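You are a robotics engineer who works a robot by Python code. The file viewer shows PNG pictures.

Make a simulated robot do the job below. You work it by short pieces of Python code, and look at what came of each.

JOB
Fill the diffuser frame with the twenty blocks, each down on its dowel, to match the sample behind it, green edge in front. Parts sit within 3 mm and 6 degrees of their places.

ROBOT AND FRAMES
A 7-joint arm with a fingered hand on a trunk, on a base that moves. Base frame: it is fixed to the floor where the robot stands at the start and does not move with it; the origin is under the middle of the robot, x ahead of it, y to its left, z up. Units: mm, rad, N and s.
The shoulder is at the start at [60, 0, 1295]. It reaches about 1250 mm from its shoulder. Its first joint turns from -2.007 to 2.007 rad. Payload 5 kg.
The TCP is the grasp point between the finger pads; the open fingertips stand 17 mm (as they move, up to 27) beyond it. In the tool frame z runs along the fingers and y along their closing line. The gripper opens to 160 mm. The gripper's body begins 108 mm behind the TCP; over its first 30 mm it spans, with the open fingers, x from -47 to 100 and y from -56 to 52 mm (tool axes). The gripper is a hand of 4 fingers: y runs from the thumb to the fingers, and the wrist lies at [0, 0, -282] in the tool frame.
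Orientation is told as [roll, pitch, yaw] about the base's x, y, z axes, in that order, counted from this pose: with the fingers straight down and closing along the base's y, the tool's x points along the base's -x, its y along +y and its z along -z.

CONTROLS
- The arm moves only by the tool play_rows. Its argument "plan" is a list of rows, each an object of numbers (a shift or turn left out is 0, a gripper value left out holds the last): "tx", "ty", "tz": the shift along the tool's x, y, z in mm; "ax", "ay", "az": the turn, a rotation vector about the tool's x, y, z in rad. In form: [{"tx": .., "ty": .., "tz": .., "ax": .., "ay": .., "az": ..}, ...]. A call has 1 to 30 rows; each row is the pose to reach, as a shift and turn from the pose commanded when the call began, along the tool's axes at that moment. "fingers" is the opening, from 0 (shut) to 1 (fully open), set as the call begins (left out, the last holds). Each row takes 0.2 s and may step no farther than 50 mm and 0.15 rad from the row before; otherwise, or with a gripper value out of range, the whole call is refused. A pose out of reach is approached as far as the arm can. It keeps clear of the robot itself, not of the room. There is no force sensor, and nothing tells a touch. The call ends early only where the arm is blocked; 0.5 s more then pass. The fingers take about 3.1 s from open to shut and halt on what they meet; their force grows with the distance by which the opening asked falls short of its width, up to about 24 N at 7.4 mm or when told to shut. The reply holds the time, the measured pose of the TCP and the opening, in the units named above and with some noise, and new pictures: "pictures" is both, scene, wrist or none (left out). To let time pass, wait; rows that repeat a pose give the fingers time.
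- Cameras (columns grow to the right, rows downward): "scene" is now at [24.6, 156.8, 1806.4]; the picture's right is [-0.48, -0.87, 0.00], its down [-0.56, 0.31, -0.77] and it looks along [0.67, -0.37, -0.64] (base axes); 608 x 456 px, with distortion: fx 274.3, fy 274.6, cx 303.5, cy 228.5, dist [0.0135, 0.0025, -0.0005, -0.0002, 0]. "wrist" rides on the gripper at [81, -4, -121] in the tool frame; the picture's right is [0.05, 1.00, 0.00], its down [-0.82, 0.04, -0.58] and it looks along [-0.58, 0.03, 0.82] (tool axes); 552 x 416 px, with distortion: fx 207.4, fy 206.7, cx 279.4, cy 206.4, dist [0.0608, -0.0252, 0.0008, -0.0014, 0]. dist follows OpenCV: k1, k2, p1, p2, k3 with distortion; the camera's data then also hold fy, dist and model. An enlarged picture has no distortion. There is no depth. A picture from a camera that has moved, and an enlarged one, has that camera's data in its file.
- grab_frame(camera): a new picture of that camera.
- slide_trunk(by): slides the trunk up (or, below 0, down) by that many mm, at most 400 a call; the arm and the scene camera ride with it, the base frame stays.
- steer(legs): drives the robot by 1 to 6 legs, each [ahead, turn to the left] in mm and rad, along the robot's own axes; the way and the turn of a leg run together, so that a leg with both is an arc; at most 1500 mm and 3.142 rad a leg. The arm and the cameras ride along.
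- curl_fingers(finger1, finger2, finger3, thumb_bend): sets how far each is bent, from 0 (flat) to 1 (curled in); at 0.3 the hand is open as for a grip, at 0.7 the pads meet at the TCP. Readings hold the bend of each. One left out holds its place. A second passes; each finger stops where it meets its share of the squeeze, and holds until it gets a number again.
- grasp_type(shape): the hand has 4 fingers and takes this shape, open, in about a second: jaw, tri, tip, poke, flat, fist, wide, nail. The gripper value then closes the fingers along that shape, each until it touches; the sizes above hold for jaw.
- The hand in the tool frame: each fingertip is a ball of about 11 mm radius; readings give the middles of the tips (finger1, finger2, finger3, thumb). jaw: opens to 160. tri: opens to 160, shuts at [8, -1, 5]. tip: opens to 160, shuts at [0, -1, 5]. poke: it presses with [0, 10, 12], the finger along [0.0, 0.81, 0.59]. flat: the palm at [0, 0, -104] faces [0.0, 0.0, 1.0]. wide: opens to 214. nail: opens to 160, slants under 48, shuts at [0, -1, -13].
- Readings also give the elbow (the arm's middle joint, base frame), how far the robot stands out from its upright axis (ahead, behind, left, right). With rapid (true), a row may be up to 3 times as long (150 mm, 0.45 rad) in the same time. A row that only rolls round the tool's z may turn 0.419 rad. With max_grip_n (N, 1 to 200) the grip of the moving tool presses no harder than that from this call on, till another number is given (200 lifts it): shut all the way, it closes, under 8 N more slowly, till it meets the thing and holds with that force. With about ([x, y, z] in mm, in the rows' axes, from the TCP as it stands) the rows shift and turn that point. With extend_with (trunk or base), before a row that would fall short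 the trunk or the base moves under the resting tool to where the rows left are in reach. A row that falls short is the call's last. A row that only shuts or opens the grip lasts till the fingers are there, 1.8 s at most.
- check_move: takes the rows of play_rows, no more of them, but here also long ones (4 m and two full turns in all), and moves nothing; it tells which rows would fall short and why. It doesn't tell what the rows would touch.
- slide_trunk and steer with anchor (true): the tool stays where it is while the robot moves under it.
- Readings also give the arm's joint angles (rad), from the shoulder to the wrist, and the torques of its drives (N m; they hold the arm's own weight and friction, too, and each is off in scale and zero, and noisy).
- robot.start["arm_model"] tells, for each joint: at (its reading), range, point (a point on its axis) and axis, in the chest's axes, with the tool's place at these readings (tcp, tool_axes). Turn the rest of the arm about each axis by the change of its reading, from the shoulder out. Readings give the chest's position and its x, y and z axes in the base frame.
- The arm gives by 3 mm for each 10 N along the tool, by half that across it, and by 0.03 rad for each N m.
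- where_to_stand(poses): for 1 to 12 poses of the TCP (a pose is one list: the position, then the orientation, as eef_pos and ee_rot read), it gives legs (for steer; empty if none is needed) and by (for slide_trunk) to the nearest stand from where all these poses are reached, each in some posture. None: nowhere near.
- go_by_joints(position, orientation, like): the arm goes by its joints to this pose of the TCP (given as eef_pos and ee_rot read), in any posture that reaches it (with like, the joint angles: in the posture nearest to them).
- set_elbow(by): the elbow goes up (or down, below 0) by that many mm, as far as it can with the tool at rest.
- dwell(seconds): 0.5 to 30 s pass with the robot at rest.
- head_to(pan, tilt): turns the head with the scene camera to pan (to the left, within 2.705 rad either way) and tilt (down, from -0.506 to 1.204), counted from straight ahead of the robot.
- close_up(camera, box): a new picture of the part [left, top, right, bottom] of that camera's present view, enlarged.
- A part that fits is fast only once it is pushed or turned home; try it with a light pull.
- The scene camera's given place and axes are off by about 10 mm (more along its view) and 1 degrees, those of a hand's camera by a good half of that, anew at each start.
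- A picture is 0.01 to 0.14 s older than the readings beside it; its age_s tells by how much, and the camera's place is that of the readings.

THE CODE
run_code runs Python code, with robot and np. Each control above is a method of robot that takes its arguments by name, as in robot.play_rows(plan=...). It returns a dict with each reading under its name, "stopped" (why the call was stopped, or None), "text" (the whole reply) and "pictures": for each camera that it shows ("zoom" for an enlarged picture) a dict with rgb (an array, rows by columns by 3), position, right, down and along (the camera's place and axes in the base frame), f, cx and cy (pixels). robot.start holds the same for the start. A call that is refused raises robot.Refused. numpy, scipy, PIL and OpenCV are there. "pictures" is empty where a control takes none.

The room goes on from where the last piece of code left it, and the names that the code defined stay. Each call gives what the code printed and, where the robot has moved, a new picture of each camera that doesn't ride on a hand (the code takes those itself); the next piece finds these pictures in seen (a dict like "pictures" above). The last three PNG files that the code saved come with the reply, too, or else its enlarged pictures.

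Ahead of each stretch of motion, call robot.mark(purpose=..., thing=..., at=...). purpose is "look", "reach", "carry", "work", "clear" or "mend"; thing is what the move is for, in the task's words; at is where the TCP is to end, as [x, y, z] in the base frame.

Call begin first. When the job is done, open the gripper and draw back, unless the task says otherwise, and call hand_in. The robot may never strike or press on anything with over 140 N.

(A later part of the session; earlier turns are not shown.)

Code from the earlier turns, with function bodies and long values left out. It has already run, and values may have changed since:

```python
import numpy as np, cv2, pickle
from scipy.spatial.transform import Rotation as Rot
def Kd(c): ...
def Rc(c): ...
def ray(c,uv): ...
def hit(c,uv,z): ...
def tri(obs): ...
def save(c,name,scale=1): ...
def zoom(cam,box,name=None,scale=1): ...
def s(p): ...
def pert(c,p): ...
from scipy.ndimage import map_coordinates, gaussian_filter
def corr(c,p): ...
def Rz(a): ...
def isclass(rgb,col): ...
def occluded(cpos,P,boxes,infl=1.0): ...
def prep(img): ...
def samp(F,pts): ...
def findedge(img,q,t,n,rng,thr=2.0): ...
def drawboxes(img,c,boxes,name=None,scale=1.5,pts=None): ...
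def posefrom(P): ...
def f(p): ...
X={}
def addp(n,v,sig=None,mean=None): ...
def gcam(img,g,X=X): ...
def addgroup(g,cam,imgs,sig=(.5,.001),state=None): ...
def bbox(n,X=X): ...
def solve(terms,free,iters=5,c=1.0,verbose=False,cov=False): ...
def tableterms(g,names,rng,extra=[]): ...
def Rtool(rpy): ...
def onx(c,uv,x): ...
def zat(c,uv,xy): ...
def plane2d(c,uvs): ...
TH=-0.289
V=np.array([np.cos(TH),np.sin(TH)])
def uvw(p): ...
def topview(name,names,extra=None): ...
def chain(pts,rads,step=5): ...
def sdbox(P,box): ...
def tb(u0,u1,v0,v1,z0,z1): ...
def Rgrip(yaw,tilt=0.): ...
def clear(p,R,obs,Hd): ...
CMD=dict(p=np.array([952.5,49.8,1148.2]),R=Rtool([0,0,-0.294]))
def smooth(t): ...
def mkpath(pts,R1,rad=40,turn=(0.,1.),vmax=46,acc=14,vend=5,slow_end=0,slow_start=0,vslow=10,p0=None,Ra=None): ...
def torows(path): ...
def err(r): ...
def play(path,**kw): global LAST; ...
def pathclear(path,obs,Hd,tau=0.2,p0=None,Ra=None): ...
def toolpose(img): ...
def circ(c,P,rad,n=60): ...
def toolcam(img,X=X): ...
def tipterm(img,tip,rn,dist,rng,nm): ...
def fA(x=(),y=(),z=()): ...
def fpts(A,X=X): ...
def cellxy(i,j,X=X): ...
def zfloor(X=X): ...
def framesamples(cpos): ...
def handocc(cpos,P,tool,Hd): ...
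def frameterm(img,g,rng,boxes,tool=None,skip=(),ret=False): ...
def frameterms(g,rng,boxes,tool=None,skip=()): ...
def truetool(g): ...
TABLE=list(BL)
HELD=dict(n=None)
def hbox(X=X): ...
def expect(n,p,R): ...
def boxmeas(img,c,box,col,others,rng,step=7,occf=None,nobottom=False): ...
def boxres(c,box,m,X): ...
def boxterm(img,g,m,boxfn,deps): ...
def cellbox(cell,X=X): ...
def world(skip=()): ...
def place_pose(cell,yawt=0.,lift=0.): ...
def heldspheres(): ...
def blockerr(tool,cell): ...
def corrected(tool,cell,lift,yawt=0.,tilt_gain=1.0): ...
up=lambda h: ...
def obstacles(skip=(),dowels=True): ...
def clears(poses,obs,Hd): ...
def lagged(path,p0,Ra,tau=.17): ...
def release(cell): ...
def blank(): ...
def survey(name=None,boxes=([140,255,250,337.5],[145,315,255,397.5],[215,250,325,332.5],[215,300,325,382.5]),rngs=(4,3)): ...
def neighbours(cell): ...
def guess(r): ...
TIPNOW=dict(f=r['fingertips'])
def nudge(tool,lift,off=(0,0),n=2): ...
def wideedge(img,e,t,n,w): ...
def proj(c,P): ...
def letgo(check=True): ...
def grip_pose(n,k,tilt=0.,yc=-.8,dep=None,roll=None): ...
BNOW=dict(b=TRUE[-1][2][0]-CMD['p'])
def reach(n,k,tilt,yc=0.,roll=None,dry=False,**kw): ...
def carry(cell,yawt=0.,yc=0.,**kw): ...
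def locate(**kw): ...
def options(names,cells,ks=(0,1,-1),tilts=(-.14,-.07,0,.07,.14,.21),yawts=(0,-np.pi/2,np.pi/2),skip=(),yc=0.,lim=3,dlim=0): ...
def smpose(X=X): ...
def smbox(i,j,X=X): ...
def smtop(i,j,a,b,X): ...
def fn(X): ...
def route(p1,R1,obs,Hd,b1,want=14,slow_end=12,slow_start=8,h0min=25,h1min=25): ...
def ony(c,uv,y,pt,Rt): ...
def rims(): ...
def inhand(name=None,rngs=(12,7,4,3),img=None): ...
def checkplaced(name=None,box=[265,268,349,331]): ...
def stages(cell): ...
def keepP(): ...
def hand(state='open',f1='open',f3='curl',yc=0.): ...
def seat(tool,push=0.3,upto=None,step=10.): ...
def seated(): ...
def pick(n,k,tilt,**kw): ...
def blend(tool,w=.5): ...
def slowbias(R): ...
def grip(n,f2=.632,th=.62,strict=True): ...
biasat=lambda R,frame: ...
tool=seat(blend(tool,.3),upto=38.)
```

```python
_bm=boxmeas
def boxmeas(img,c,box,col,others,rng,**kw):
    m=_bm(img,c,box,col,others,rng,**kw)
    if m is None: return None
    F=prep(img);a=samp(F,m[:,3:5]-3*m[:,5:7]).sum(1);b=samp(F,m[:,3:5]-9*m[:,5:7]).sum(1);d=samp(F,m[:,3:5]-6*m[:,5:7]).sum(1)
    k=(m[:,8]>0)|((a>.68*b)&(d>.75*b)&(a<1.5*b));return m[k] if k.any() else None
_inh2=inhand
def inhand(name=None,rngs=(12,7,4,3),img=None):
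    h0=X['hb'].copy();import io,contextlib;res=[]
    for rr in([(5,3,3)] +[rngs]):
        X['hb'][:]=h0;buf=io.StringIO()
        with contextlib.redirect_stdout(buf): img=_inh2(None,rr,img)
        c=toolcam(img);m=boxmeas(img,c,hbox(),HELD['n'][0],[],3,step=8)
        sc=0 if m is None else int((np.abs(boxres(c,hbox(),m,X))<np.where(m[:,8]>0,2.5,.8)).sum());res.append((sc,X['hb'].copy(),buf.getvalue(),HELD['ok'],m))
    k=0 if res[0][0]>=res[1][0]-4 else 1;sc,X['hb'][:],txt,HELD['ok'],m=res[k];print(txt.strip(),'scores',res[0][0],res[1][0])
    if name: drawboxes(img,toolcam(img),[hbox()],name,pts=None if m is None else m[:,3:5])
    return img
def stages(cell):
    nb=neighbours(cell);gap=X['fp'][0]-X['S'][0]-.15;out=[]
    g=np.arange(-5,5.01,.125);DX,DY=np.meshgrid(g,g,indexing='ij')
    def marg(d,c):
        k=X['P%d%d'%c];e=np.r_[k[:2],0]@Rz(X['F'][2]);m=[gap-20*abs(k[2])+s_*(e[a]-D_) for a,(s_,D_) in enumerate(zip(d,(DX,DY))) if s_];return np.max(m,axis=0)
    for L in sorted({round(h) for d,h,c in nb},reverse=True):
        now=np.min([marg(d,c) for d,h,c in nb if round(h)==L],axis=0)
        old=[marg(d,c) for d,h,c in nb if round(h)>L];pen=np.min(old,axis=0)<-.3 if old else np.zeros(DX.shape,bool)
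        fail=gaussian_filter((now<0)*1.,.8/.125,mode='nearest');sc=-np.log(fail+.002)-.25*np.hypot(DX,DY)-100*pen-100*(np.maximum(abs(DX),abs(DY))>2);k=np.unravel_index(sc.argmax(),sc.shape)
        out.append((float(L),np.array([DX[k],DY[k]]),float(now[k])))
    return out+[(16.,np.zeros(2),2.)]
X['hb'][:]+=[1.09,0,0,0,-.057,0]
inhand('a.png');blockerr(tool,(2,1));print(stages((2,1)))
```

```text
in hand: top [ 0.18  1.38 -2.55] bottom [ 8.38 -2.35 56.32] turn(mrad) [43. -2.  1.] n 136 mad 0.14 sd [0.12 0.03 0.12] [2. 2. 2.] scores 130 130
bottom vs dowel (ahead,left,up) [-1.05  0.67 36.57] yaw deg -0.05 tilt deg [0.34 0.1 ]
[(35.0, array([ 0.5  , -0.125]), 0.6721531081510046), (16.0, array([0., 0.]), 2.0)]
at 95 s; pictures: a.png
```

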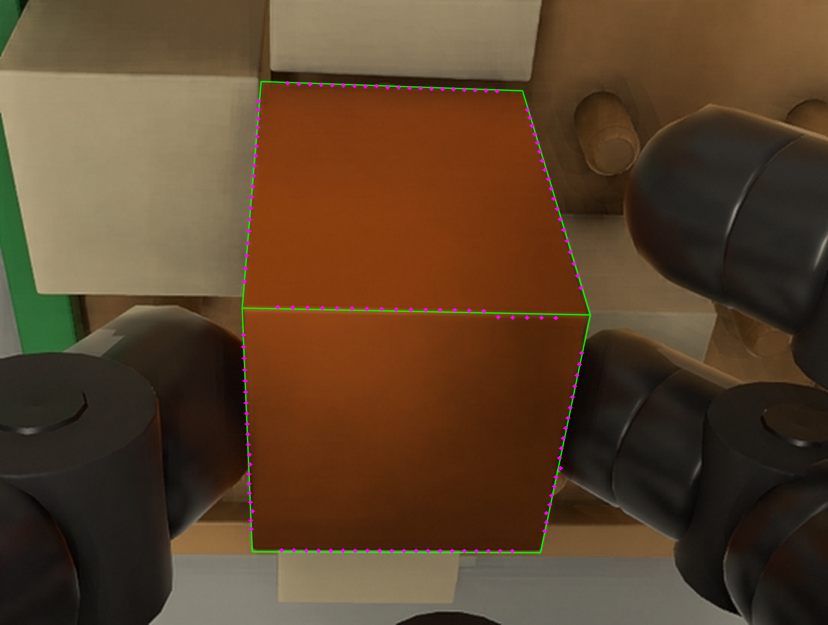

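```python
tool=seat(blend(tool,.75),upto=30.)
```

```text
bias measured [ 2.7 -0.1 -1.5] used [ 2.9 -0.4 -1.1]
bottom vs dowel (ahead,left,up) [-0.75  0.47 36.96] yaw deg -0.02 tilt deg [0.28 0.09]
t 96.4 rows 3 at [702.3, -327.1, 959.0] off [ 0.2 -0.9 -1.7] [-0. -4. -0.] stopped None
[0.57, 0.6, 0.86, 0.62] [[30.8, 37.2, 6.0], [0.3, 28.8, 8.5], [-29.8, -17.4, -22.1], [0.3, -29.3, 4.1]] [0.077, 0.632, -0.161, 2.276, -0.18, 0.145, -0.035]
in hand: top [ 0.17  1.38 -2.61] bottom [ 8.6  -2.38 56.23] turn(mrad) [44.  2. -0.] n 117 mad 0.13 sd [0.12 0.03 0.12] [2. 4. 3.] scores 134 135
w34 true-cmd [ 3.1  -0.93 -0.75] [ 0.5 -2.9 -2.6] blocks 537 0.14 frame 216 0.12 sd [0.15 0.14 0.08]
bottom vs dowel (ahead,left,up) [ 0.66 -0.14 30.39] yaw deg -0.01 tilt deg [-0.3  -0.31]
at 96 s; pictures: scene, a.png, b.png
```

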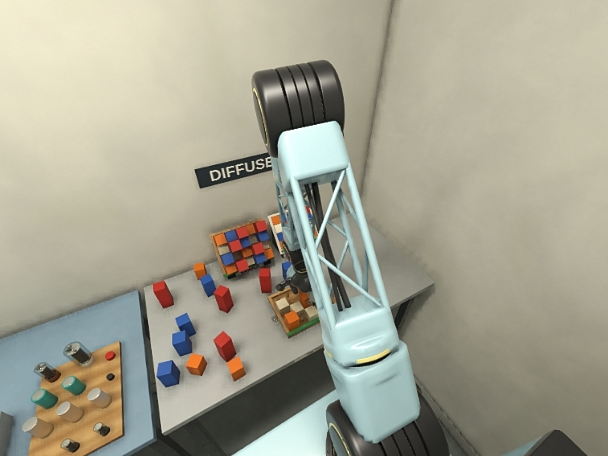

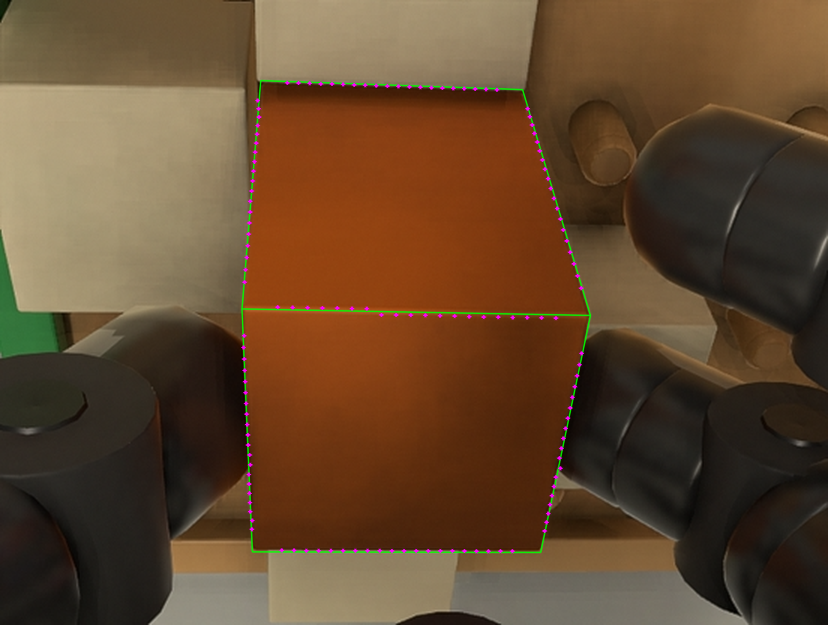

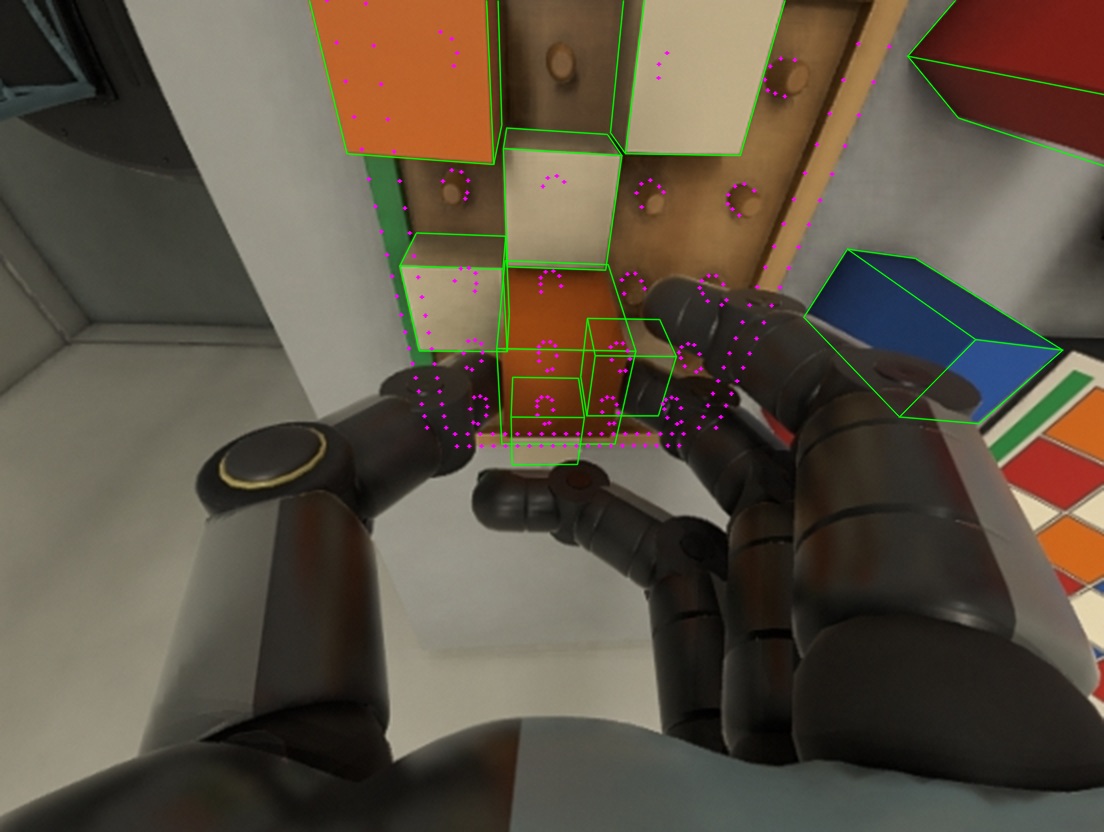

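```python
tool=seat(blend(tool,.8),push=0)
if seated(): letgo();keepP()
else: print('NOT SEATED')
```

```text
bias measured [ 3.1 -0.9 -0.7] used [ 3.2 -1.  -0.6]
bottom vs dowel (ahead,left,up) [ 0.7  -0.18 30.56] yaw deg 0.02 tilt deg [-0.27 -0.3 ]
t 97.6 rows 5 at [701.1, -324.6, 929.6] off [-0.7  1.  -0.5] [ 0.  2. -3.] stopped None
[0.57, 0.6, 0.86, 0.62] [[30.8, 37.2, 6.0], [0.3, 28.8, 8.5], [-29.8, -17.4, -22.1], [0.3, -29.3, 4.1]] [0.061, 0.7, -0.171, 2.264, -0.176, 0.101, -0.024]
in hand: top [ 0.34  1.44 -2.77] bottom [ 7.78 -1.75 56.23] turn(mrad) [ 34. -15.   2.] n 95 mad 0.17 sd [0.13 0.04 0.16] [5. 5. 3.] scores 93 93
w35 true-cmd [2.69 0.17 0.28] [ 3.5  1.7 -2.5] blocks 524 0.13 frame 189 0.14 sd [0.11 0.12 0.07]
bottom vs dowel (ahead,left,up) [-0.43  0.27  1.  ] yaw deg -0.08 tilt deg [-0.28  0.85]
released 98.6 [0.57, 0.56, 0.86, 0.56] [[30.8, 37.2, 6.0], [-0.4, 38.8, 6.4], [-29.8, -17.4, -22.1], [-0.8, -40.8, 4.1]]
in hand: top [-0.37  2.77 -1.88] bottom [ 8.34 -0.57 56.94] turn(mrad) [ 35.   7. -12.] n 93 mad 0.12 sd [0.13 0.04 0.16] [5. 4. 3.] scores 93 93
w36 true-cmd [2.12 0.17 0.11] [ 4.4  2.8 -2.2] blocks 627 0.15 frame 189 0.19 sd [0.11 0.11 0.07]
bottom vs dowel (ahead,left,up) [0.18 0.61 0.12] yaw deg 0.78 tilt deg [-0.05 -0.41]
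{'P11': [0.32, 0.18, -0.0, -0.07], 'P41': [-0.09, 0.11, 0.0, -0.02], 'P32': [-0.03, 0.17, -0.0, -0.18], 'P02': [-0.16, 0.26, 0.02, -0.01], 'P20': [-0.04, 0.24, 0.01, -0.07], 'P00': [-0.19, 0.22, -0.01, 0.08], 'P21': [0.17, 0.17, 0.01, -0.02]}
at 99 s; pictures: scene, b.png, a.png
```

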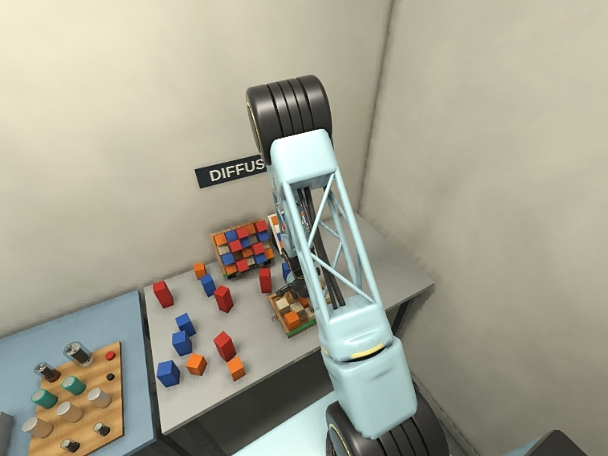

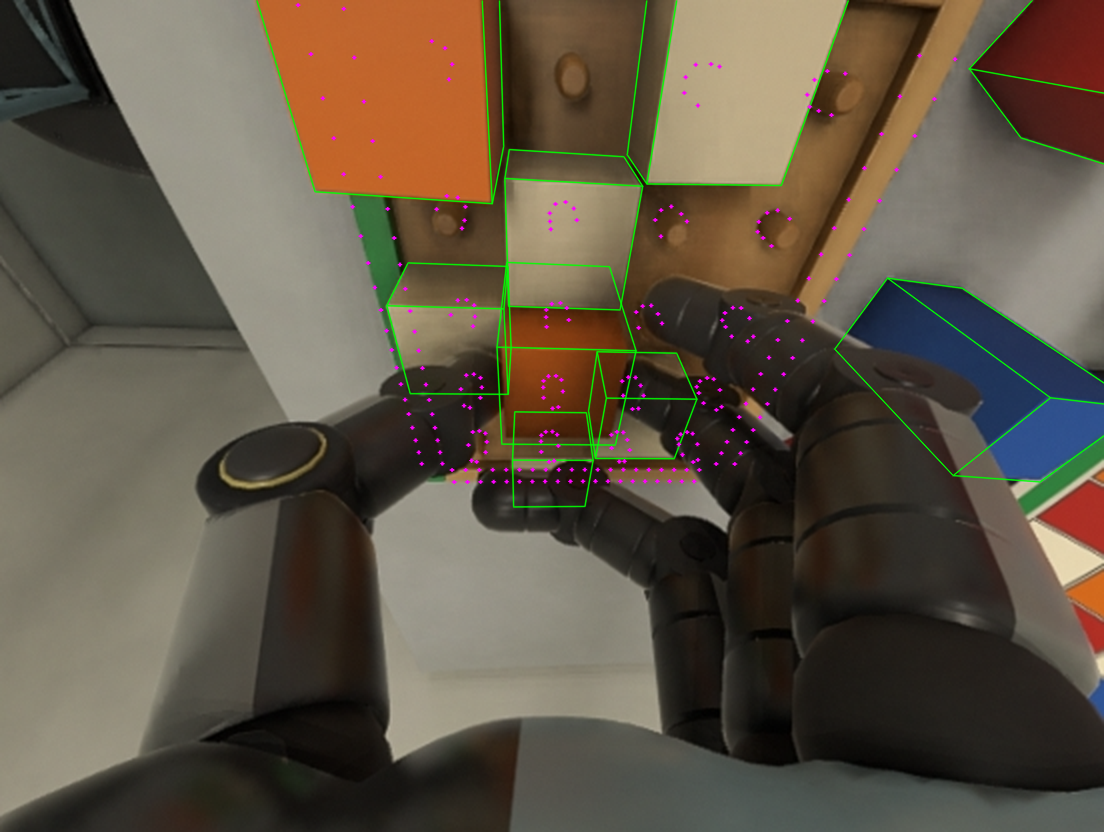

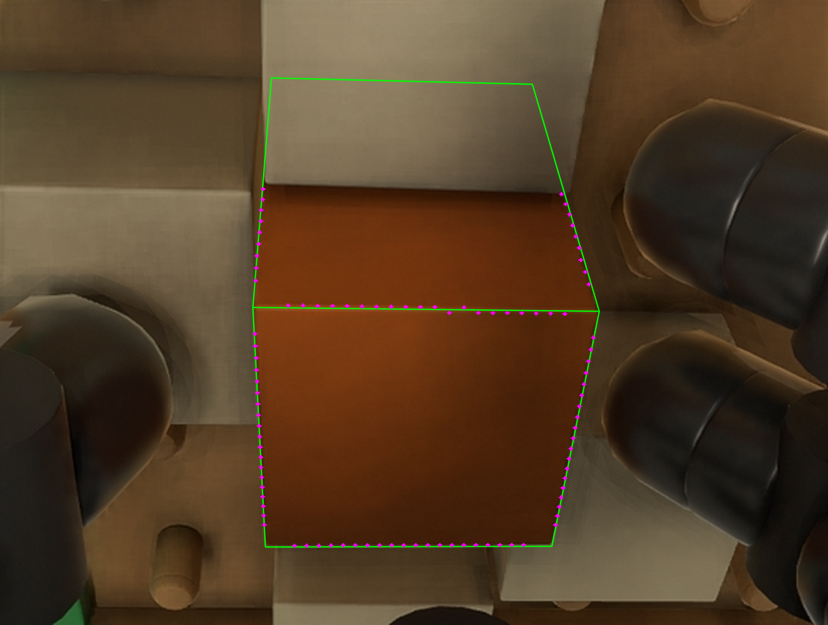

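```python
def finish(tool,w=.35,opn=None):
    assert HELD['ok'] and HELD['loc'],'look first'
    tool=seat(blend(tool,w),push=0.3)
    if seated(): letgo();keepP()
    else: print('NOT SEATED')
survey()
pick('O4',0,.14)
tool=carry((4,0),0.)
finish(tool)
```

```text
s17 [-0.1  0.1 -0.2] {'R1': '85/0.1', 'O1': '32/0.1', 'B1': '58/0.1', 'R2': '190/0.1', 'B2': '63/0.1', 'B3': '88/0.1', 'B4': '78/0.1', 'O3': '78/0.1', 'R3': '179/0.1', 'O4': '92/0.1', 'R4': '73/0.1', 'B5': '29/0.1', 'R5': '0'}
route 35 45 0 0.55 rows 17 {'P21': 5.4, 'P20': 5.5, 'self': 7.3, 'R3': 8.3, 'P11': 10.6}
t 102.5 rows 17 at [700.1, -2.7, 916.6] off [ 1.1 -1.  -2.9] [-2.  1. -4.] stopped None
[0.57, 0.56, 0.86, 0.56] [[30.8, 37.2, 6.0], [-0.4, 38.8, 6.4], [-29.8, -17.4, -22.1], [-0.8, -40.8, 4.1]] [-0.641, 0.695, -0.229, 2.471, -0.616, -0.18, -0.538]
want top [-0.9 -0.5 -0.9]
in hand: top [-0.28  2.44 -2.97] bottom [ 8.08  1.48 55.99] turn(mrad) [-4.  1. -3.] n 138 mad 0.11 sd [0.11 0.03 0.12] [2. 2. 2.] scores 58 137
bias [ 1.7 -1.5 -2.2]
gripped 103.7 [0.57, 0.61, 0.86, 0.62] [[30.8, 37.2, 6.0], [0.6, 28.0, 7.0], [-29.8, -17.4, -22.1], [-0.8, -30.1, 4.8]]
in hand: top [-0.27 -0.29 -2.31] bottom [ 8.21 -1.7  56.63] turn(mrad) [4. 3. 1.] n 135 mad 0.13 sd [0.12 0.03 0.12] [2. 2. 2.] scores 130 130
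stages [(35.0, [-2.0, 0.0], 2.9), (16.0, [0.0, 0.0], 2.0)]
clear at seat {'open': (15.5, 'P21'), 'shut': (16.3, 'P41')}
route 25 15 80 0.55 rows 14 {'table': -0.3, 'R3': 8.0, 'P41': 8.4, 'P20': 14.0, 'P21': 24.5}
would fall short: row 4, 5, 6, 7, 8, 9 (row 4: joint 4 at its end (1 is at the shoulder); short by 9.0 mm and 0.0 rad; another posture of the arm reaches the last pose; with extend_with the robot looks for a place from which the rows are in reach)
fingertips at the last pose, as now bent (base frame): [[622.0, -350.0, 962.0], [648.0, -367.0, 965.0], [660.0, -419.0, 996.0], [632.0, -423.0, 965.0]]
Traceback (most recent call last):
  File "code63", line 9, in <module>
    tool=carry((4,0),0.)
  File "code45", line 55, in carry
    if 'every row is in reach' not in ck: print(ck);raise RuntimeError('reach')
                                                    ^^^^^^^^^^^^^^^^^^^^^^^^^^^
RuntimeError: reach
at 104 s; pictures: scene, a.png
```

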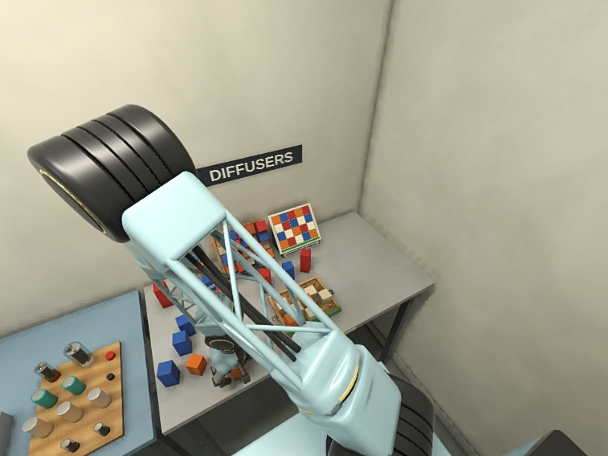

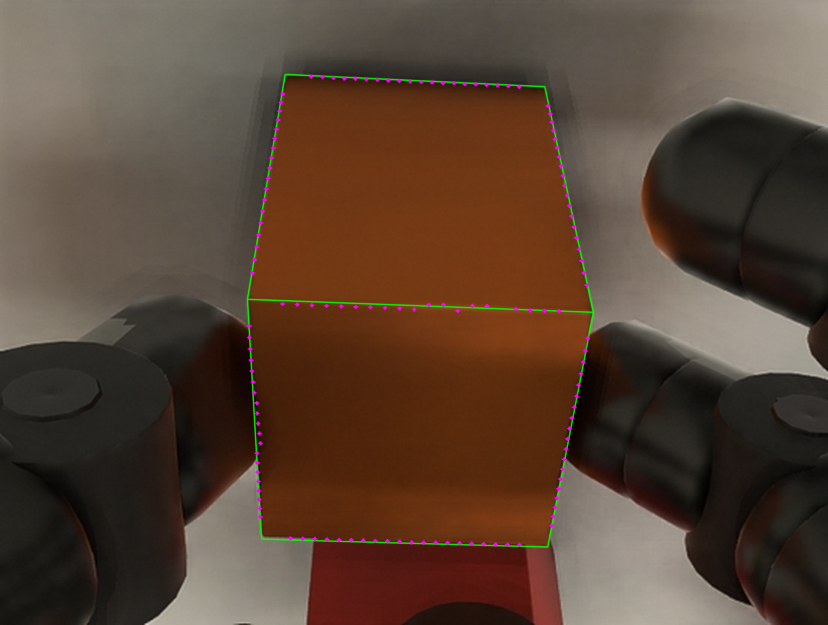

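```python
BNOW['b']=np.array([1.7,-1.5,-2.2])
SH=np.array([277.5,-49.,1294.5])
_clears=clears
def clears(poses,obs,Hd):
    out=_clears(poses,{k:v for k,v in obs.items() if k!='reach'},Hd)
    if 'reach' in obs:
        d=np.array([np.linalg.norm(p-R[:,2]*282-SH) for p,R in poses]);out['reach']=float(min(d.min()-362,950-d.max()))
    return out
_obst=obstacles
def obstacles(skip=(),dowels=True):
    o=_obst(skip);o['reach']=None;return o
tool=carry((4,0),0.)
finish(tool)
```

```text
stages [(35.0, [-2.0, 0.0], 2.9), (16.0, [0.0, 0.0], 2.0)]
clear at seat {'open': (15.5, 'P21'), 'shut': (16.3, 'P41')}
route 185 45 0 0.55 rows 17 {'table': -0.4, 'R3': 8.0, 'P41': 8.4, 'reach': 14.4, 'd40': 25.5}
t 107.8 rows 18 at [637.7, -393.6, 969.4] off [-1.5 -0.3 -2.3] [-1.  0.  4.] stopped None
[0.57, 0.6, 0.86, 0.62] [[30.8, 37.2, 6.0], [0.5, 28.9, 8.3], [-29.8, -17.4, -22.1], [-0.1, -29.3, 3.3]] [0.761, 0.609, 0.265, 2.307, -0.337, 0.145, -1.801]
in hand: top [-0.43  1.44 -2.35] bottom [ 7.95 -1.79 56.53] turn(mrad) [35.  1.  1.] n 132 mad 0.14 sd [0.14 0.03 0.13] [2. 3. 2.] scores 127 127
w37 true-cmd [ 0.35 -0.65 -1.51] [-1.5 -1.2  1.9] blocks 251 0.16 frame 276 0.22 sd [0.14 0.22 0.12]
bottom vs dowel (ahead,left,up) [-3.64 -1.96 40.39] yaw deg -0.07 tilt deg [-0.18  1.36]
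bias measured [ 0.3 -0.7 -1.5] used [ 1.8 -0.2 -0.4]
bottom vs dowel (ahead,left,up) [-2.42 -1.09 41.5 ] yaw deg -0.14 tilt deg [-0.12  1.32]
t 109.7 rows 7 at [641.3, -396.0, 928.2] off [-0.2 -1.8 -1.6] [ 1. -3. -0.] stopped None
[0.57, 0.6, 0.86, 0.62] [[30.8, 37.2, 6.0], [0.2, 30.4, 8.7], [-29.8, -17.4, -22.1], [0.0, -27.7, 3.9]] [0.752, 0.705, 0.246, 2.274, -0.354, 0.094, -1.801]
in hand: top [-0.71  1.96 -2.78] bottom [ 9.77 -1.56 55.74] turn(mrad) [40. 37.  1.] n 113 mad 0.23 sd [0.15 0.04 0.13] [2. 5. 3.] scores 109 109
w38 true-cmd [ 2.81 -1.24 -0.21] [ 0.3 -2.7  0.2] blocks 222 0.15 frame 210 0.23 sd [0.24 0.21 0.17]
bottom vs dowel (ahead,left,up) [-0.56 -0.41  0.42] yaw deg -0.01 tilt deg [1.92 0.22]
released 110.6 [0.57, 0.56, 0.86, 0.55] [[30.8, 37.2, 6.0], [0.4, 39.7, 6.7], [-29.8, -17.4, -22.1], [-0.2, -42.5, 3.5]]
in hand: top [ 0.54  2.22 -3.24] bottom [ 9.75 -1.51 55.48] turn(mrad) [46. 15. 14.] n 114 mad 0.22 sd [0.12 0.03 0.14] [3. 4. 3.] scores 109 109
w39 true-cmd [ 2.81 -1.34 -0.88] [-0.1 -3.   0. ] blocks 338 0.18 frame 211 0.2 sd [0.21 0.19 0.15]
bottom vs dowel (ahead,left,up) [-0.53 -0.49  0.02] yaw deg -0.87 tilt deg [0.66 0.43]
{'P11': [0.22, 0.13, -0.0, 0.0], 'P41': [-0.13, 0.21, 0.0, -0.16], 'P32': [-0.05, 0.31, -0.0, -0.01], 'P02': [-0.11, 0.18, 0.02, 0.0], 'P20': [-0.14, 0.3, 0.01, -0.0], 'P00': [-0.36, 0.34, -0.01, -0.01], 'P21': [0.12, 0.12, 0.01, 0.0], 'P40': [0.0, -0.1, -0.01, -0.11]}
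at 111 s; pictures: scene, b.png, a.png
```

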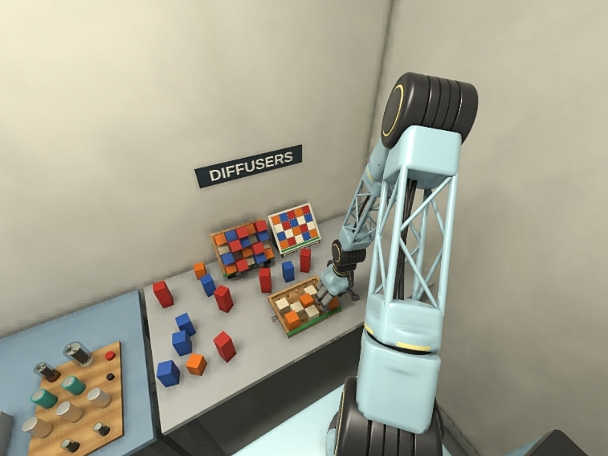

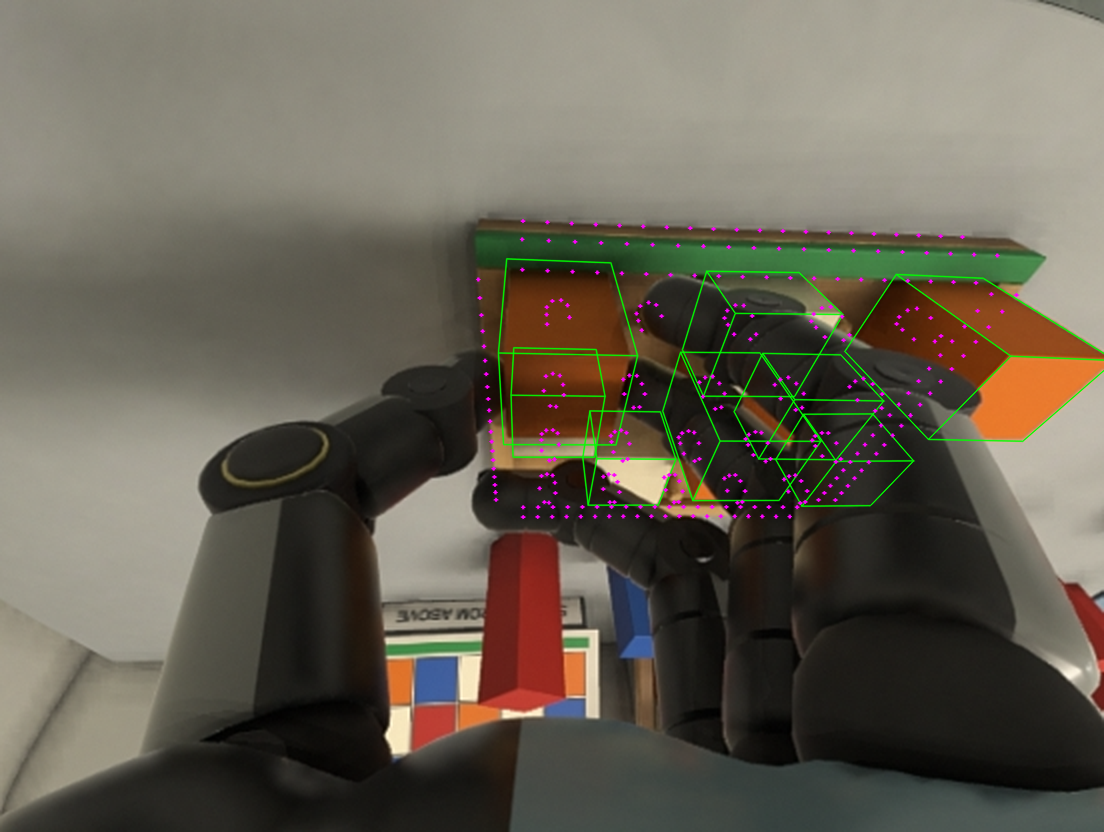

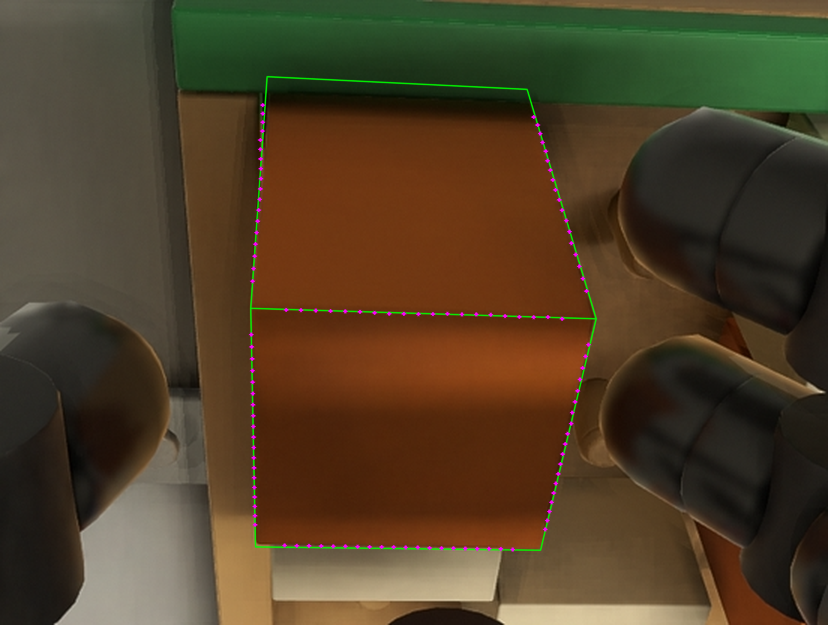

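```python
def slowbias(R):
    f=abs(np.sin(np.arctan2(-R[1,0],-R[0,0])-TH));return f*np.array([3.2,-.9,0])+(1-f)*np.array([2.8,-.7,0])
biasat=lambda R,frame:slowbias(R) if frame else np.array([1.2,-.2,-.9])+R@np.array([0,.7,0])
def grip(n,f2=.632,th=.62,strict=True):
    r=robot.curl_fingers(finger2=f2,thumb_bend=th);print('gripped',r['t'],r['bend'],r['fingertips']);TIPNOW['f']=r['fingertips']
    guess(r);inhand('a.png',rngs=(20,12,7,4,3));f=r['fingertips']
    assert (HELD['ok'] or not strict) and 52<f[1][1]-f[3][1]<61.5,'check the grip'
    if n in TABLE: TABLE.remove(n)
    X['hb'][1]+=1.3;X['hb'][3]+=.022
def route(p1,R1,obs,Hd,b1,want=14,slow_end=12,slow_start=8,h0min=25,h1min=25):
    b0=BNOW['b'];p0,Ra=CMD['p']+b0,CMD['R']
    v0=clears([(p0+[0,0,h],Ra) for h in range(0,120,4)],obs,Hd);v1=clears([(p1+[0,0,h],R1) for h in range(0,120,4)],obs,Hd)
    need={n:min(want,v0[n]-(.3 if v0[n]<2 else 1.2),v1[n]-(.3 if v1[n]<2 else 1.2)) for n in obs};need['reach']=min(need['reach'],6)
    d=(p1-p0)[:2];L=np.linalg.norm(d);nrm=np.array([-d[1],d[0],0])/L;nrm*=-np.sign(nrm[:2]@V)
    cands=[]
    for h0 in range(h0min,260,10):
        for h1 in range(h1min,260,10):
            dz=abs(p0[2]+h0-p1[2]-h1)
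            if dz>90: continue
            for bow in(0,20,40,60,90,120,-30,-60):
                if abs(bow)>L/3: continue
                for fr_ in(.55,.3): cands.append((h0+h1+(0 if fr_>.5 else 30)+.4*dz+2*np.hypot(L/2,bow)-L+.3*abs(bow),h0,h1,bow,fr_))
    cands.sort();A=Hd[Hd[:,2]>-140][::3];rv=Rot.from_matrix(R1@Ra.T).as_rotvec();ts=np.linspace(0,1,16);Rs=[Rot.from_rotvec(rv*t).as_matrix()@Ra for t in ts];bad={}
    near={n:b for n,b in obs.items() if n[0]!='d'};last=None
    for _,h0,h1,bow,fr_ in cands:
        a,b=p0+[0,0,h0],p1+[0,0,h1]
        if (h0,h1,bow) not in bad:
            poses=[(a+(b-a)*t+nrm*bow*min(2*min(t,1-t),.25+2*t*(1-t)),R) for t,R in zip(ts,Rs)]
            if last and clears(poses,{last:near[last]},A)[last]<need[last]: bad[h0,h1,bow]=True;continue
            q=clears(poses,near,A);w_=min(near,key=lambda n:q[n]-need[n]);bad[h0,h1,bow]=q[w_]<need[w_];last=w_
        if bad[h0,h1,bow]: continue
        pts,rad=([a,b,p1],[h0*fr_,h1*fr_]) if not bow else ([a,(a+b)/2+nrm*bow,b,p1],[h0*fr_,L/4,h1*fr_])
        path=mkpath(pts,R1,rad=rad,turn=(max(h0*(1-fr_),2),-h1*(1-fr_*.6)),slow_end=slow_end,slow_start=slow_start,vslow=12,p0=p0,Ra=Ra)
        lg=lagged(path,p0,Ra)
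        if bad.get('full') and clears(lg,{bad['full']:obs[bad['full']]},Hd)[bad['full']]<need[bad['full']]: continue
        q=clears(lg,obs,Hd)
        if all(q[n]>=need[n] for n in obs):
            w_=sorted(q,key=q.get)[:5];print('route',h0,h1,bow,fr_,'rows',len(path),{n:round(q[n],1) for n in w_})
            sm=smooth((np.arange(1,len(path)+1)/len(path)-.2)/.6);BNOW['b']=np.array(b1,float)
            return [(p-(b0+(b1-b0)*t),R) for (p,R),t in zip(path,sm)]
        bad['full']=min(obs,key=lambda n:q[n]-need[n])
    raise RuntimeError('no route')
survey()
pick('O3',1,.07)
tool=carry((3,3),0.)
finish(tool)
```

```text
s18 [-0.1  0.1 -0.1] {'R1': '85/0.1', 'O1': '32/0.1', 'B1': '58/0.1', 'R2': '189/0.1', 'B2': '63/0.1', 'B3': '90/0.1', 'B4': '82/0.1', 'O3': '78/0.1', 'R3': '184/0.1', 'R4': '72/0.1', 'B5': '62/0.1', 'R5': '61/0.1'}
route 35 95 0 0.55 rows 18 {'P40': 6.0, 'self': 8.1, 'B4': 13.3, 'R3': 15.0, 'P21': 16.0}
t 114.8 rows 18 at [799.7, 79.7, 918.9] off [-1.6 -1.6 -1.3] [-1.  0.  2.] stopped None
[0.57, 0.56, 0.86, 0.56] [[30.8, 37.2, 6.0], [0.1, 38.2, 7.4], [-29.8, -17.4, -22.1], [-0.8, -40.8, 3.3]] [-0.337, 0.747, 0.202, 2.157, -0.454, 0.213, -1.531]
want top [-0.4 -0.5 -1. ]
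in hand: top [-3.25  1.37 -0.39] bottom [ 0.72  0.25 59.02] turn(mrad) [-1. -3. -2.] n 124 mad 0.14 sd [0.14 0.03 0.13] [2. 3. 2.] scores 0 123
bias [-0.5 -2.7 -0.5]
gripped 115.9 [0.57, 0.61, 0.86, 0.63] [[30.8, 37.2, 6.0], [-0.4, 29.5, 7.6], [-29.8, -17.4, -22.1], [-0.5, -28.3, 5.2]]
in hand: top [-3.3   0.33  0.73] bottom [ 0.65 -0.65 60.15] turn(mrad) [-4. -4. -6.] n 127 mad 0.17 sd [0.13 0.04 0.13] [2. 2. 3.] scores 124 123
stages [(35.0, [1.9, 0.0], 3.0), (16.0, [0.0, 0.0], 2.0)]
clear at seat {'open': (13.2, 'P32'), 'shut': (13.2, 'P32')}
route 145 25 0 0.55 rows 18 {'table': -0.9, 'P32': 8.5, 'R3': 14.9, 'B4': 16.9, 'B3': 23.2}
t 120.1 rows 19 at [765.2, -392.9, 973.3] off [-3.2 -3.6 -1.4] [-3.  2.  2.] stopped None
[0.57, 0.6, 0.86, 0.63] [[30.8, 37.2, 6.0], [-0.4, 29.5, 7.6], [-29.8, -17.4, -22.1], [-0.1, -27.8, 5.3]] [0.492, 0.693, 0.182, 2.021, -0.155, 0.391, -1.785]
in hand: top [-3.65  1.26  0.77] bottom [ 0.8   0.05 60.15] turn(mrad) [-0.  5. -4.] n 130 mad 0.15 sd [0.12 0.04 0.13] [2. 2. 2.] scores 125 125
w40 true-cmd [ 0.12 -2.08 -0.25] [-2.7  1.8  0.7] blocks 633 0.16 frame 261 0.18 sd [0.13 0.15 0.08]
bottom vs dowel (ahead,left,up) [-0.51 -1.56 41.72] yaw deg -0.0 tilt deg [ 0.54 -0.86]
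bias measured [ 0.1 -2.1 -0.3] used [ 1.9 -1.2 -0.1]
bottom vs dowel (ahead,left,up) [ 0.94 -0.08 41.89] yaw deg -0.03 tilt deg [ 0.5  -0.98]
t 121.6 rows 7 at [766.1, -389.4, 931.2] off [-1.2 -1.5 -1.3] [-4. -1.  0.] stopped None
[0.57, 0.6, 0.86, 0.63] [[30.8, 37.2, 6.0], [-0.8, 29.0, 7.3], [-29.8, -17.4, -22.1], [-0.1, -27.8, 5.3]] [0.454, 0.761, 0.143, 2.026, -0.183, 0.298, -1.752]
in hand: top [-3.7   1.31  0.28] bottom [ 0.72  0.03 59.66] turn(mrad) [ 1.  5. -6.] n 90 mad 0.18 sd [0.13 0.04 0.16] [5. 5. 3.] scores 89 88
w41 true-cmd [ 1.19 -0.9  -0.1 ] [-3.  -1.8  0.8] blocks 622 0.17 frame 170 0.32 sd [0.11 0.11 0.06]
bottom vs dowel (ahead,left,up) [-0.51 -0.02  0.19] yaw deg 0.17 tilt deg [-0.19  0.14]
released 122.7 [0.57, 0.56, 0.86, 0.56] [[30.8, 37.2, 6.0], [0.2, 38.3, 6.5], [-29.8, -17.4, -22.1], [-0.6, -42.9, 4.4]]
in hand: top [-5.57  0.78 -1.  ] bottom [-0.69 -0.47 58.34] turn(mrad) [  0.  12. -13.] n 96 mad 0.1 sd [0.12 0.04 0.14] [4. 5. 3.] scores 96 96
w42 true-cmd [ 0.19 -0.08 -1.6 ] [-2.4 -1.   1. ] blocks 739 0.17 frame 169 0.34 sd [0.1  0.11 0.06]
bottom vs dowel (ahead,left,up) [-0.45 -0.03  0.1 ] yaw deg 0.57 tilt deg [0.31 0.1 ]
{'P11': [0.24, 0.15, -0.0, 0.05], 'P41': [0.03, 0.27, 0.0, -0.13], 'P32': [-0.27, 0.39, -0.0, -0.09], 'P02': [-0.34, 0.35, 0.03, 0.03], 'P20': [-0.1, 0.22, 0.01, 0.01], 'P00': [-0.19, 0.26, -0.0, 0.08], 'P21': [0.14, 0.22, 0.01, 0.04], 'P40': [0.22, -0.14, -0.01, -0.04], 'P33': [-0.08, 0.08, 0.01, -0.07]}
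at 123 s; pictures: scene, b.png, a.png
```

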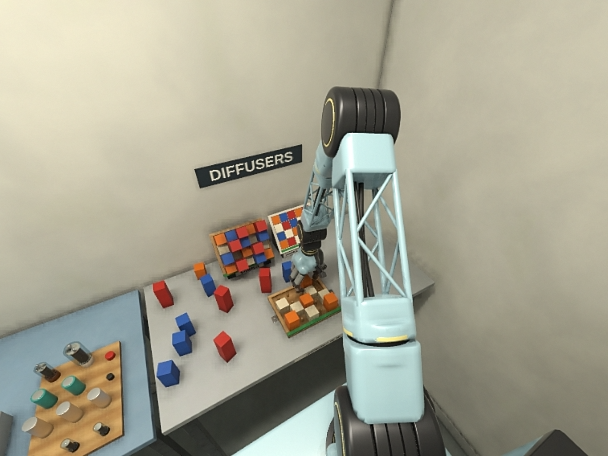

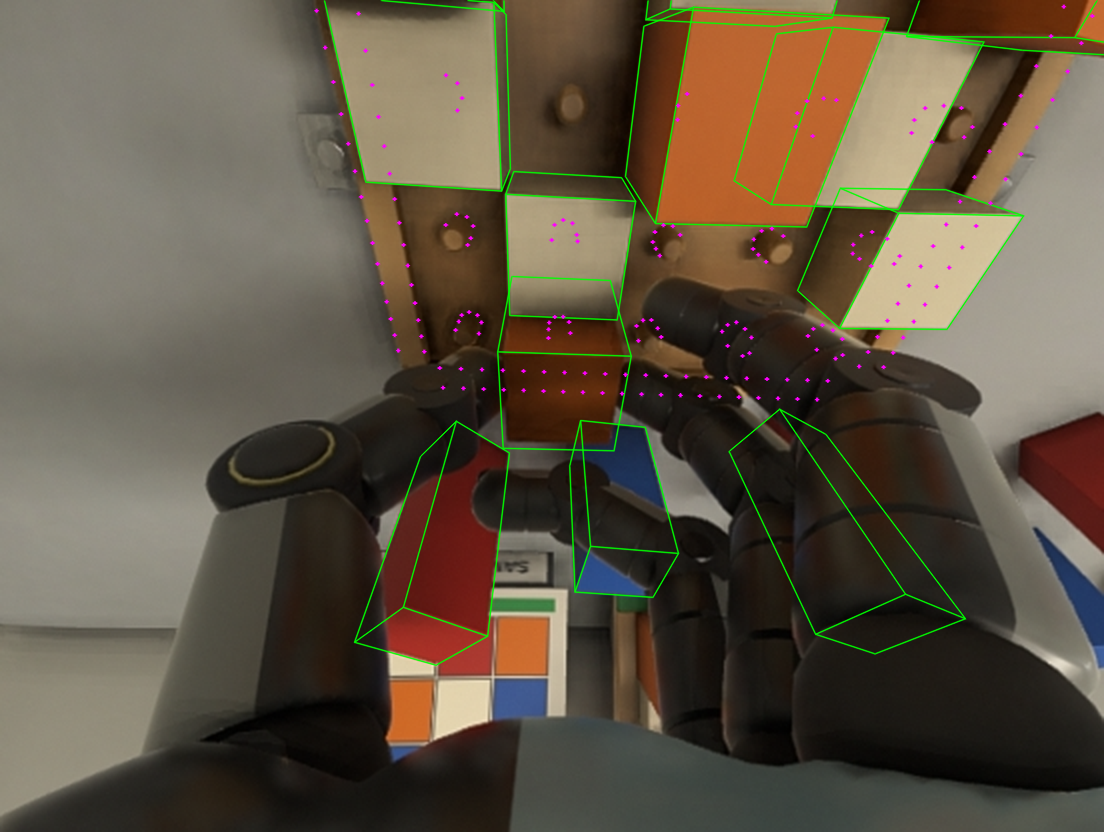

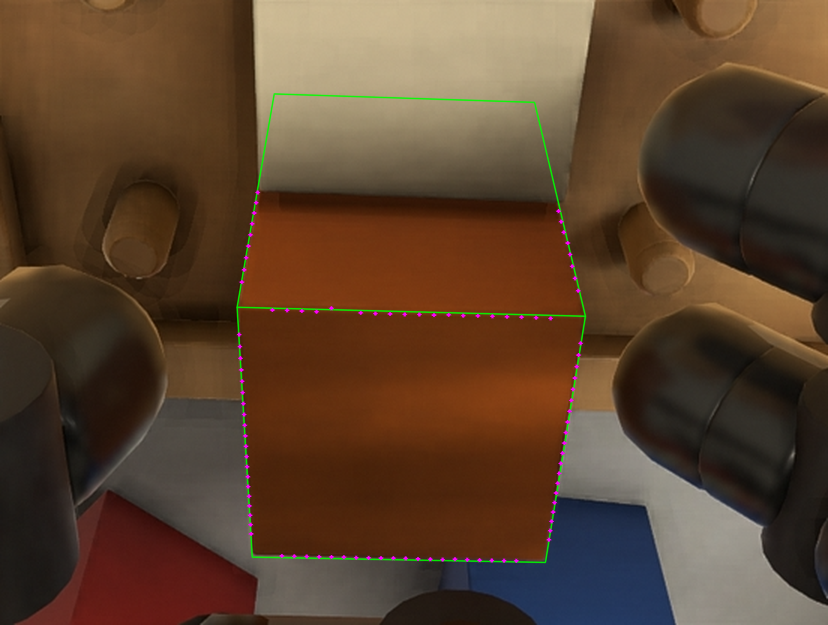

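```python
survey()
reach('O1',0,.18,yc=-15,roll=0.,dry=True)
robot.mark(purpose='reach',thing='orange block beside the sample',at=grip_pose('O1',0,.18,yc=-15.6,roll=0)[0].tolist())
r=robot.curl_fingers(thumb_bend=.485);print(r['bend'],r['fingertips'])
reach('O1',0,.18,yc=-15,roll=0.)
save(robot.grab_frame(camera='wrist')['pictures']['wrist'],'b.png',1.5)
```

```text
s19 [-0.1  0.  -0.2] {'R1': '85/0.1', 'O1': '33/0.1', 'B1': '58/0.1', 'R2': '189/0.1', 'B2': '63/0.1', 'B3': '93/0.1', 'B4': '93/0.1', 'R3': '184/0.1', 'R4': '70/0.1', 'B5': '43/0.1', 'R5': '0'}
route 65 165 90 0.55 rows 20 {'P33': 7.2, 'self': 8.6, 'smplate': 8.7, 'P32': 12.6, 'wall': 12.9}
every row is in reach
fingertips at the last pose, as now bent (base frame): [[1143.0, -66.0, 908.0], [1170.0, -78.0, 913.0], [1169.0, -138.0, 946.0], [1135.0, -150.0, 915.0]]
[0.57, 0.56, 0.86, 0.48] [[30.8, 37.2, 6.0], [0.2, 38.3, 6.5], [-29.8, -17.4, -22.1], [-0.2, -56.0, 4.3]]
route 65 165 90 0.55 rows 20 {'P33': 7.2, 'self': 8.6, 'smplate': 8.7, 'P32': 12.6, 'wall': 12.9}
t 128.1 rows 20 at [1152.8, -113.1, 915.9] off [-0.1 -1.4 -4.3] [ 2. -1.  4.] stopped None
[0.57, 0.56, 0.86, 0.48] [[30.8, 37.2, 6.0], [0.2, 38.3, 6.5], [-29.8, -17.4, -22.1], [-0.2, -56.0, 4.3]] [-0.241, 1.108, 0.003, 1.22, -0.115, 0.648, -1.094]
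want top [ -1.1 -15.6  -0.9]
in hand: top [ -2.57 -14.78  -2.09] bottom [  8.22 -14.82  56.48] turn(mrad) [1. 2. 5.] n 136 mad 0.11 sd [0.12 0.04 0.12] [2. 2. 2.] scores 136 136
bias [ 0.   0.2 -2.3]
at 128 s; pictures: scene, a.png, b.png
```

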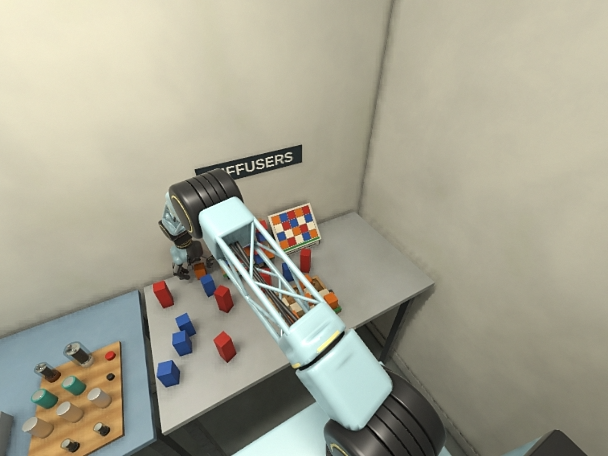

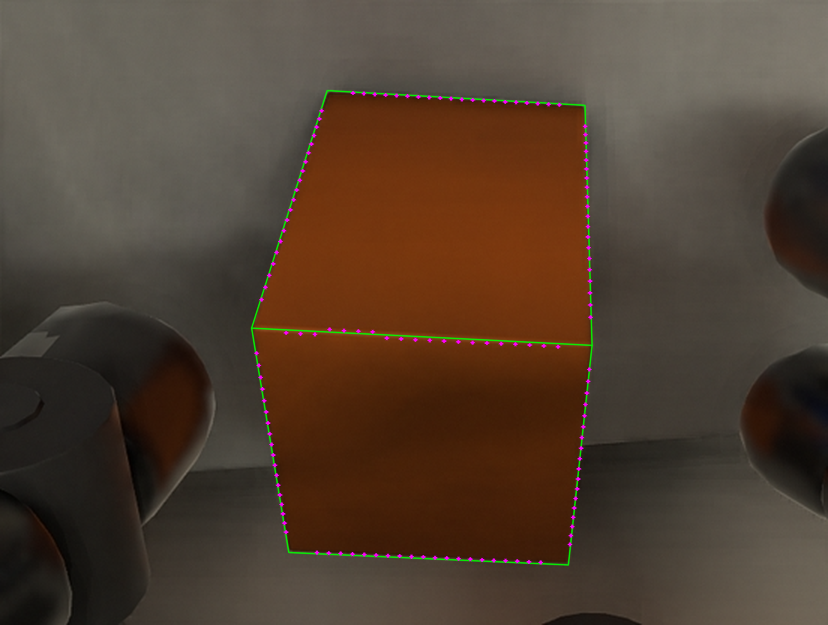

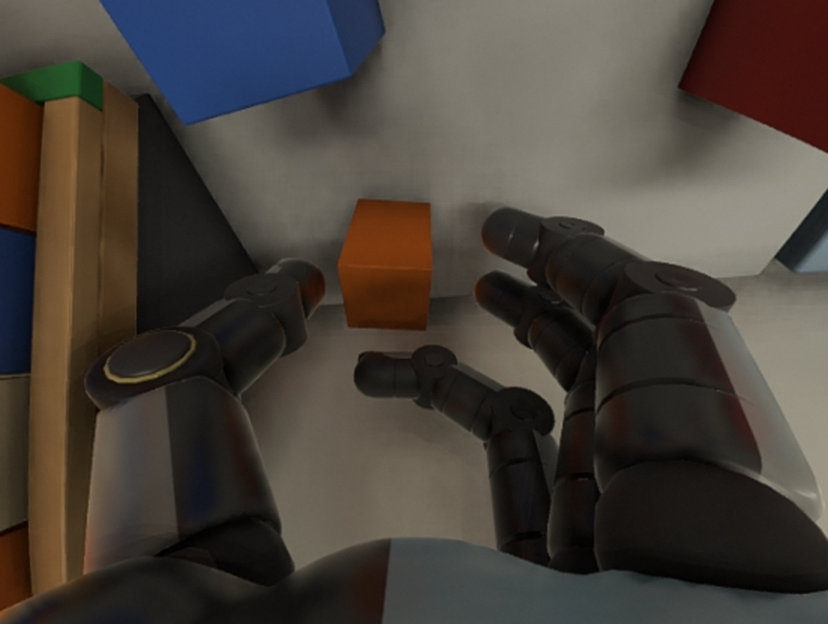

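```python
r=robot.curl_fingers(finger2=.665);print(r['bend'],r['fingertips'])
grip('O1',f2=.70,th=.545)
print({n:round(v,1) for n,v in clears([(CMD['p']+BNOW['b'],CMD['R'])],obstacles(),hand('shut')).items() if v<20})
tool=carry((0,3),0.)
```

```text
[0.57, 0.66, 0.86, 0.48] [[30.8, 37.2, 6.0], [-0.8, 19.0, 7.2], [-29.8, -17.4, -22.1], [-0.2, -56.0, 4.3]]
gripped 130.2 [0.57, 0.68, 0.86, 0.54] [[30.8, 37.2, 6.0], [-0.5, 13.5, 7.9], [-29.8, -17.4, -22.1], [-0.7, -44.6, 4.0]]
in hand: top [ -3.1  -14.92  -2.37] bottom [  7.82 -17.46  56.12] turn(mrad) [44.  4.  4.] n 136 mad 0.1 sd [0.12 0.04 0.12] [2. 2. 2.] scores 132 132
{'wall': 14.2, 'smplate': 8.2}
stages [(35.0, [2.0, 0.0], 2.9), (16.0, [0.0, 0.0], 2.0)]
clear at seat {'open': (14.5, 'P02'), 'shut': (15.7, 'P02')}
route 125 75 90 0.55 rows 17 {'table': -0.1, 'smplate': 8.2, 'P02': 8.4, 'wall': 14.2, 'R2': 16.3}
t 134.2 rows 18 at [807.9, -256.0, 970.7] off [-0.4  1.1 -1.5] [-2.  2.  1.] stopped None
[0.57, 0.68, 0.86, 0.54] [[30.8, 37.2, 6.0], [0.5, 13.5, 7.9], [-29.8, -17.4, -22.1], [-0.4, -43.8, 4.1]] [0.288, 0.648, 0.194, 2.18, -0.173, 0.154, -1.56]
in hand: top [ -3.23 -14.08  -2.04] bottom [  7.83 -17.19  56.39] turn(mrad) [54.  7.  2.] n 136 mad 0.14 sd [0.13 0.04 0.13] [2. 3. 2.] scores 130 130
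w43 true-cmd [ 0.67  1.51 -0.37] [-0.9  2.2 -0.3] blocks 727 0.14 frame 194 0.14 sd [0.08 0.11 0.06]
bottom vs dowel (ahead,left,up) [-0.73  1.71 41.32] yaw deg 0.19 tilt deg [ 0.24 -0.6 ]
at 134 s; pictures: scene, a.png, b.png
```

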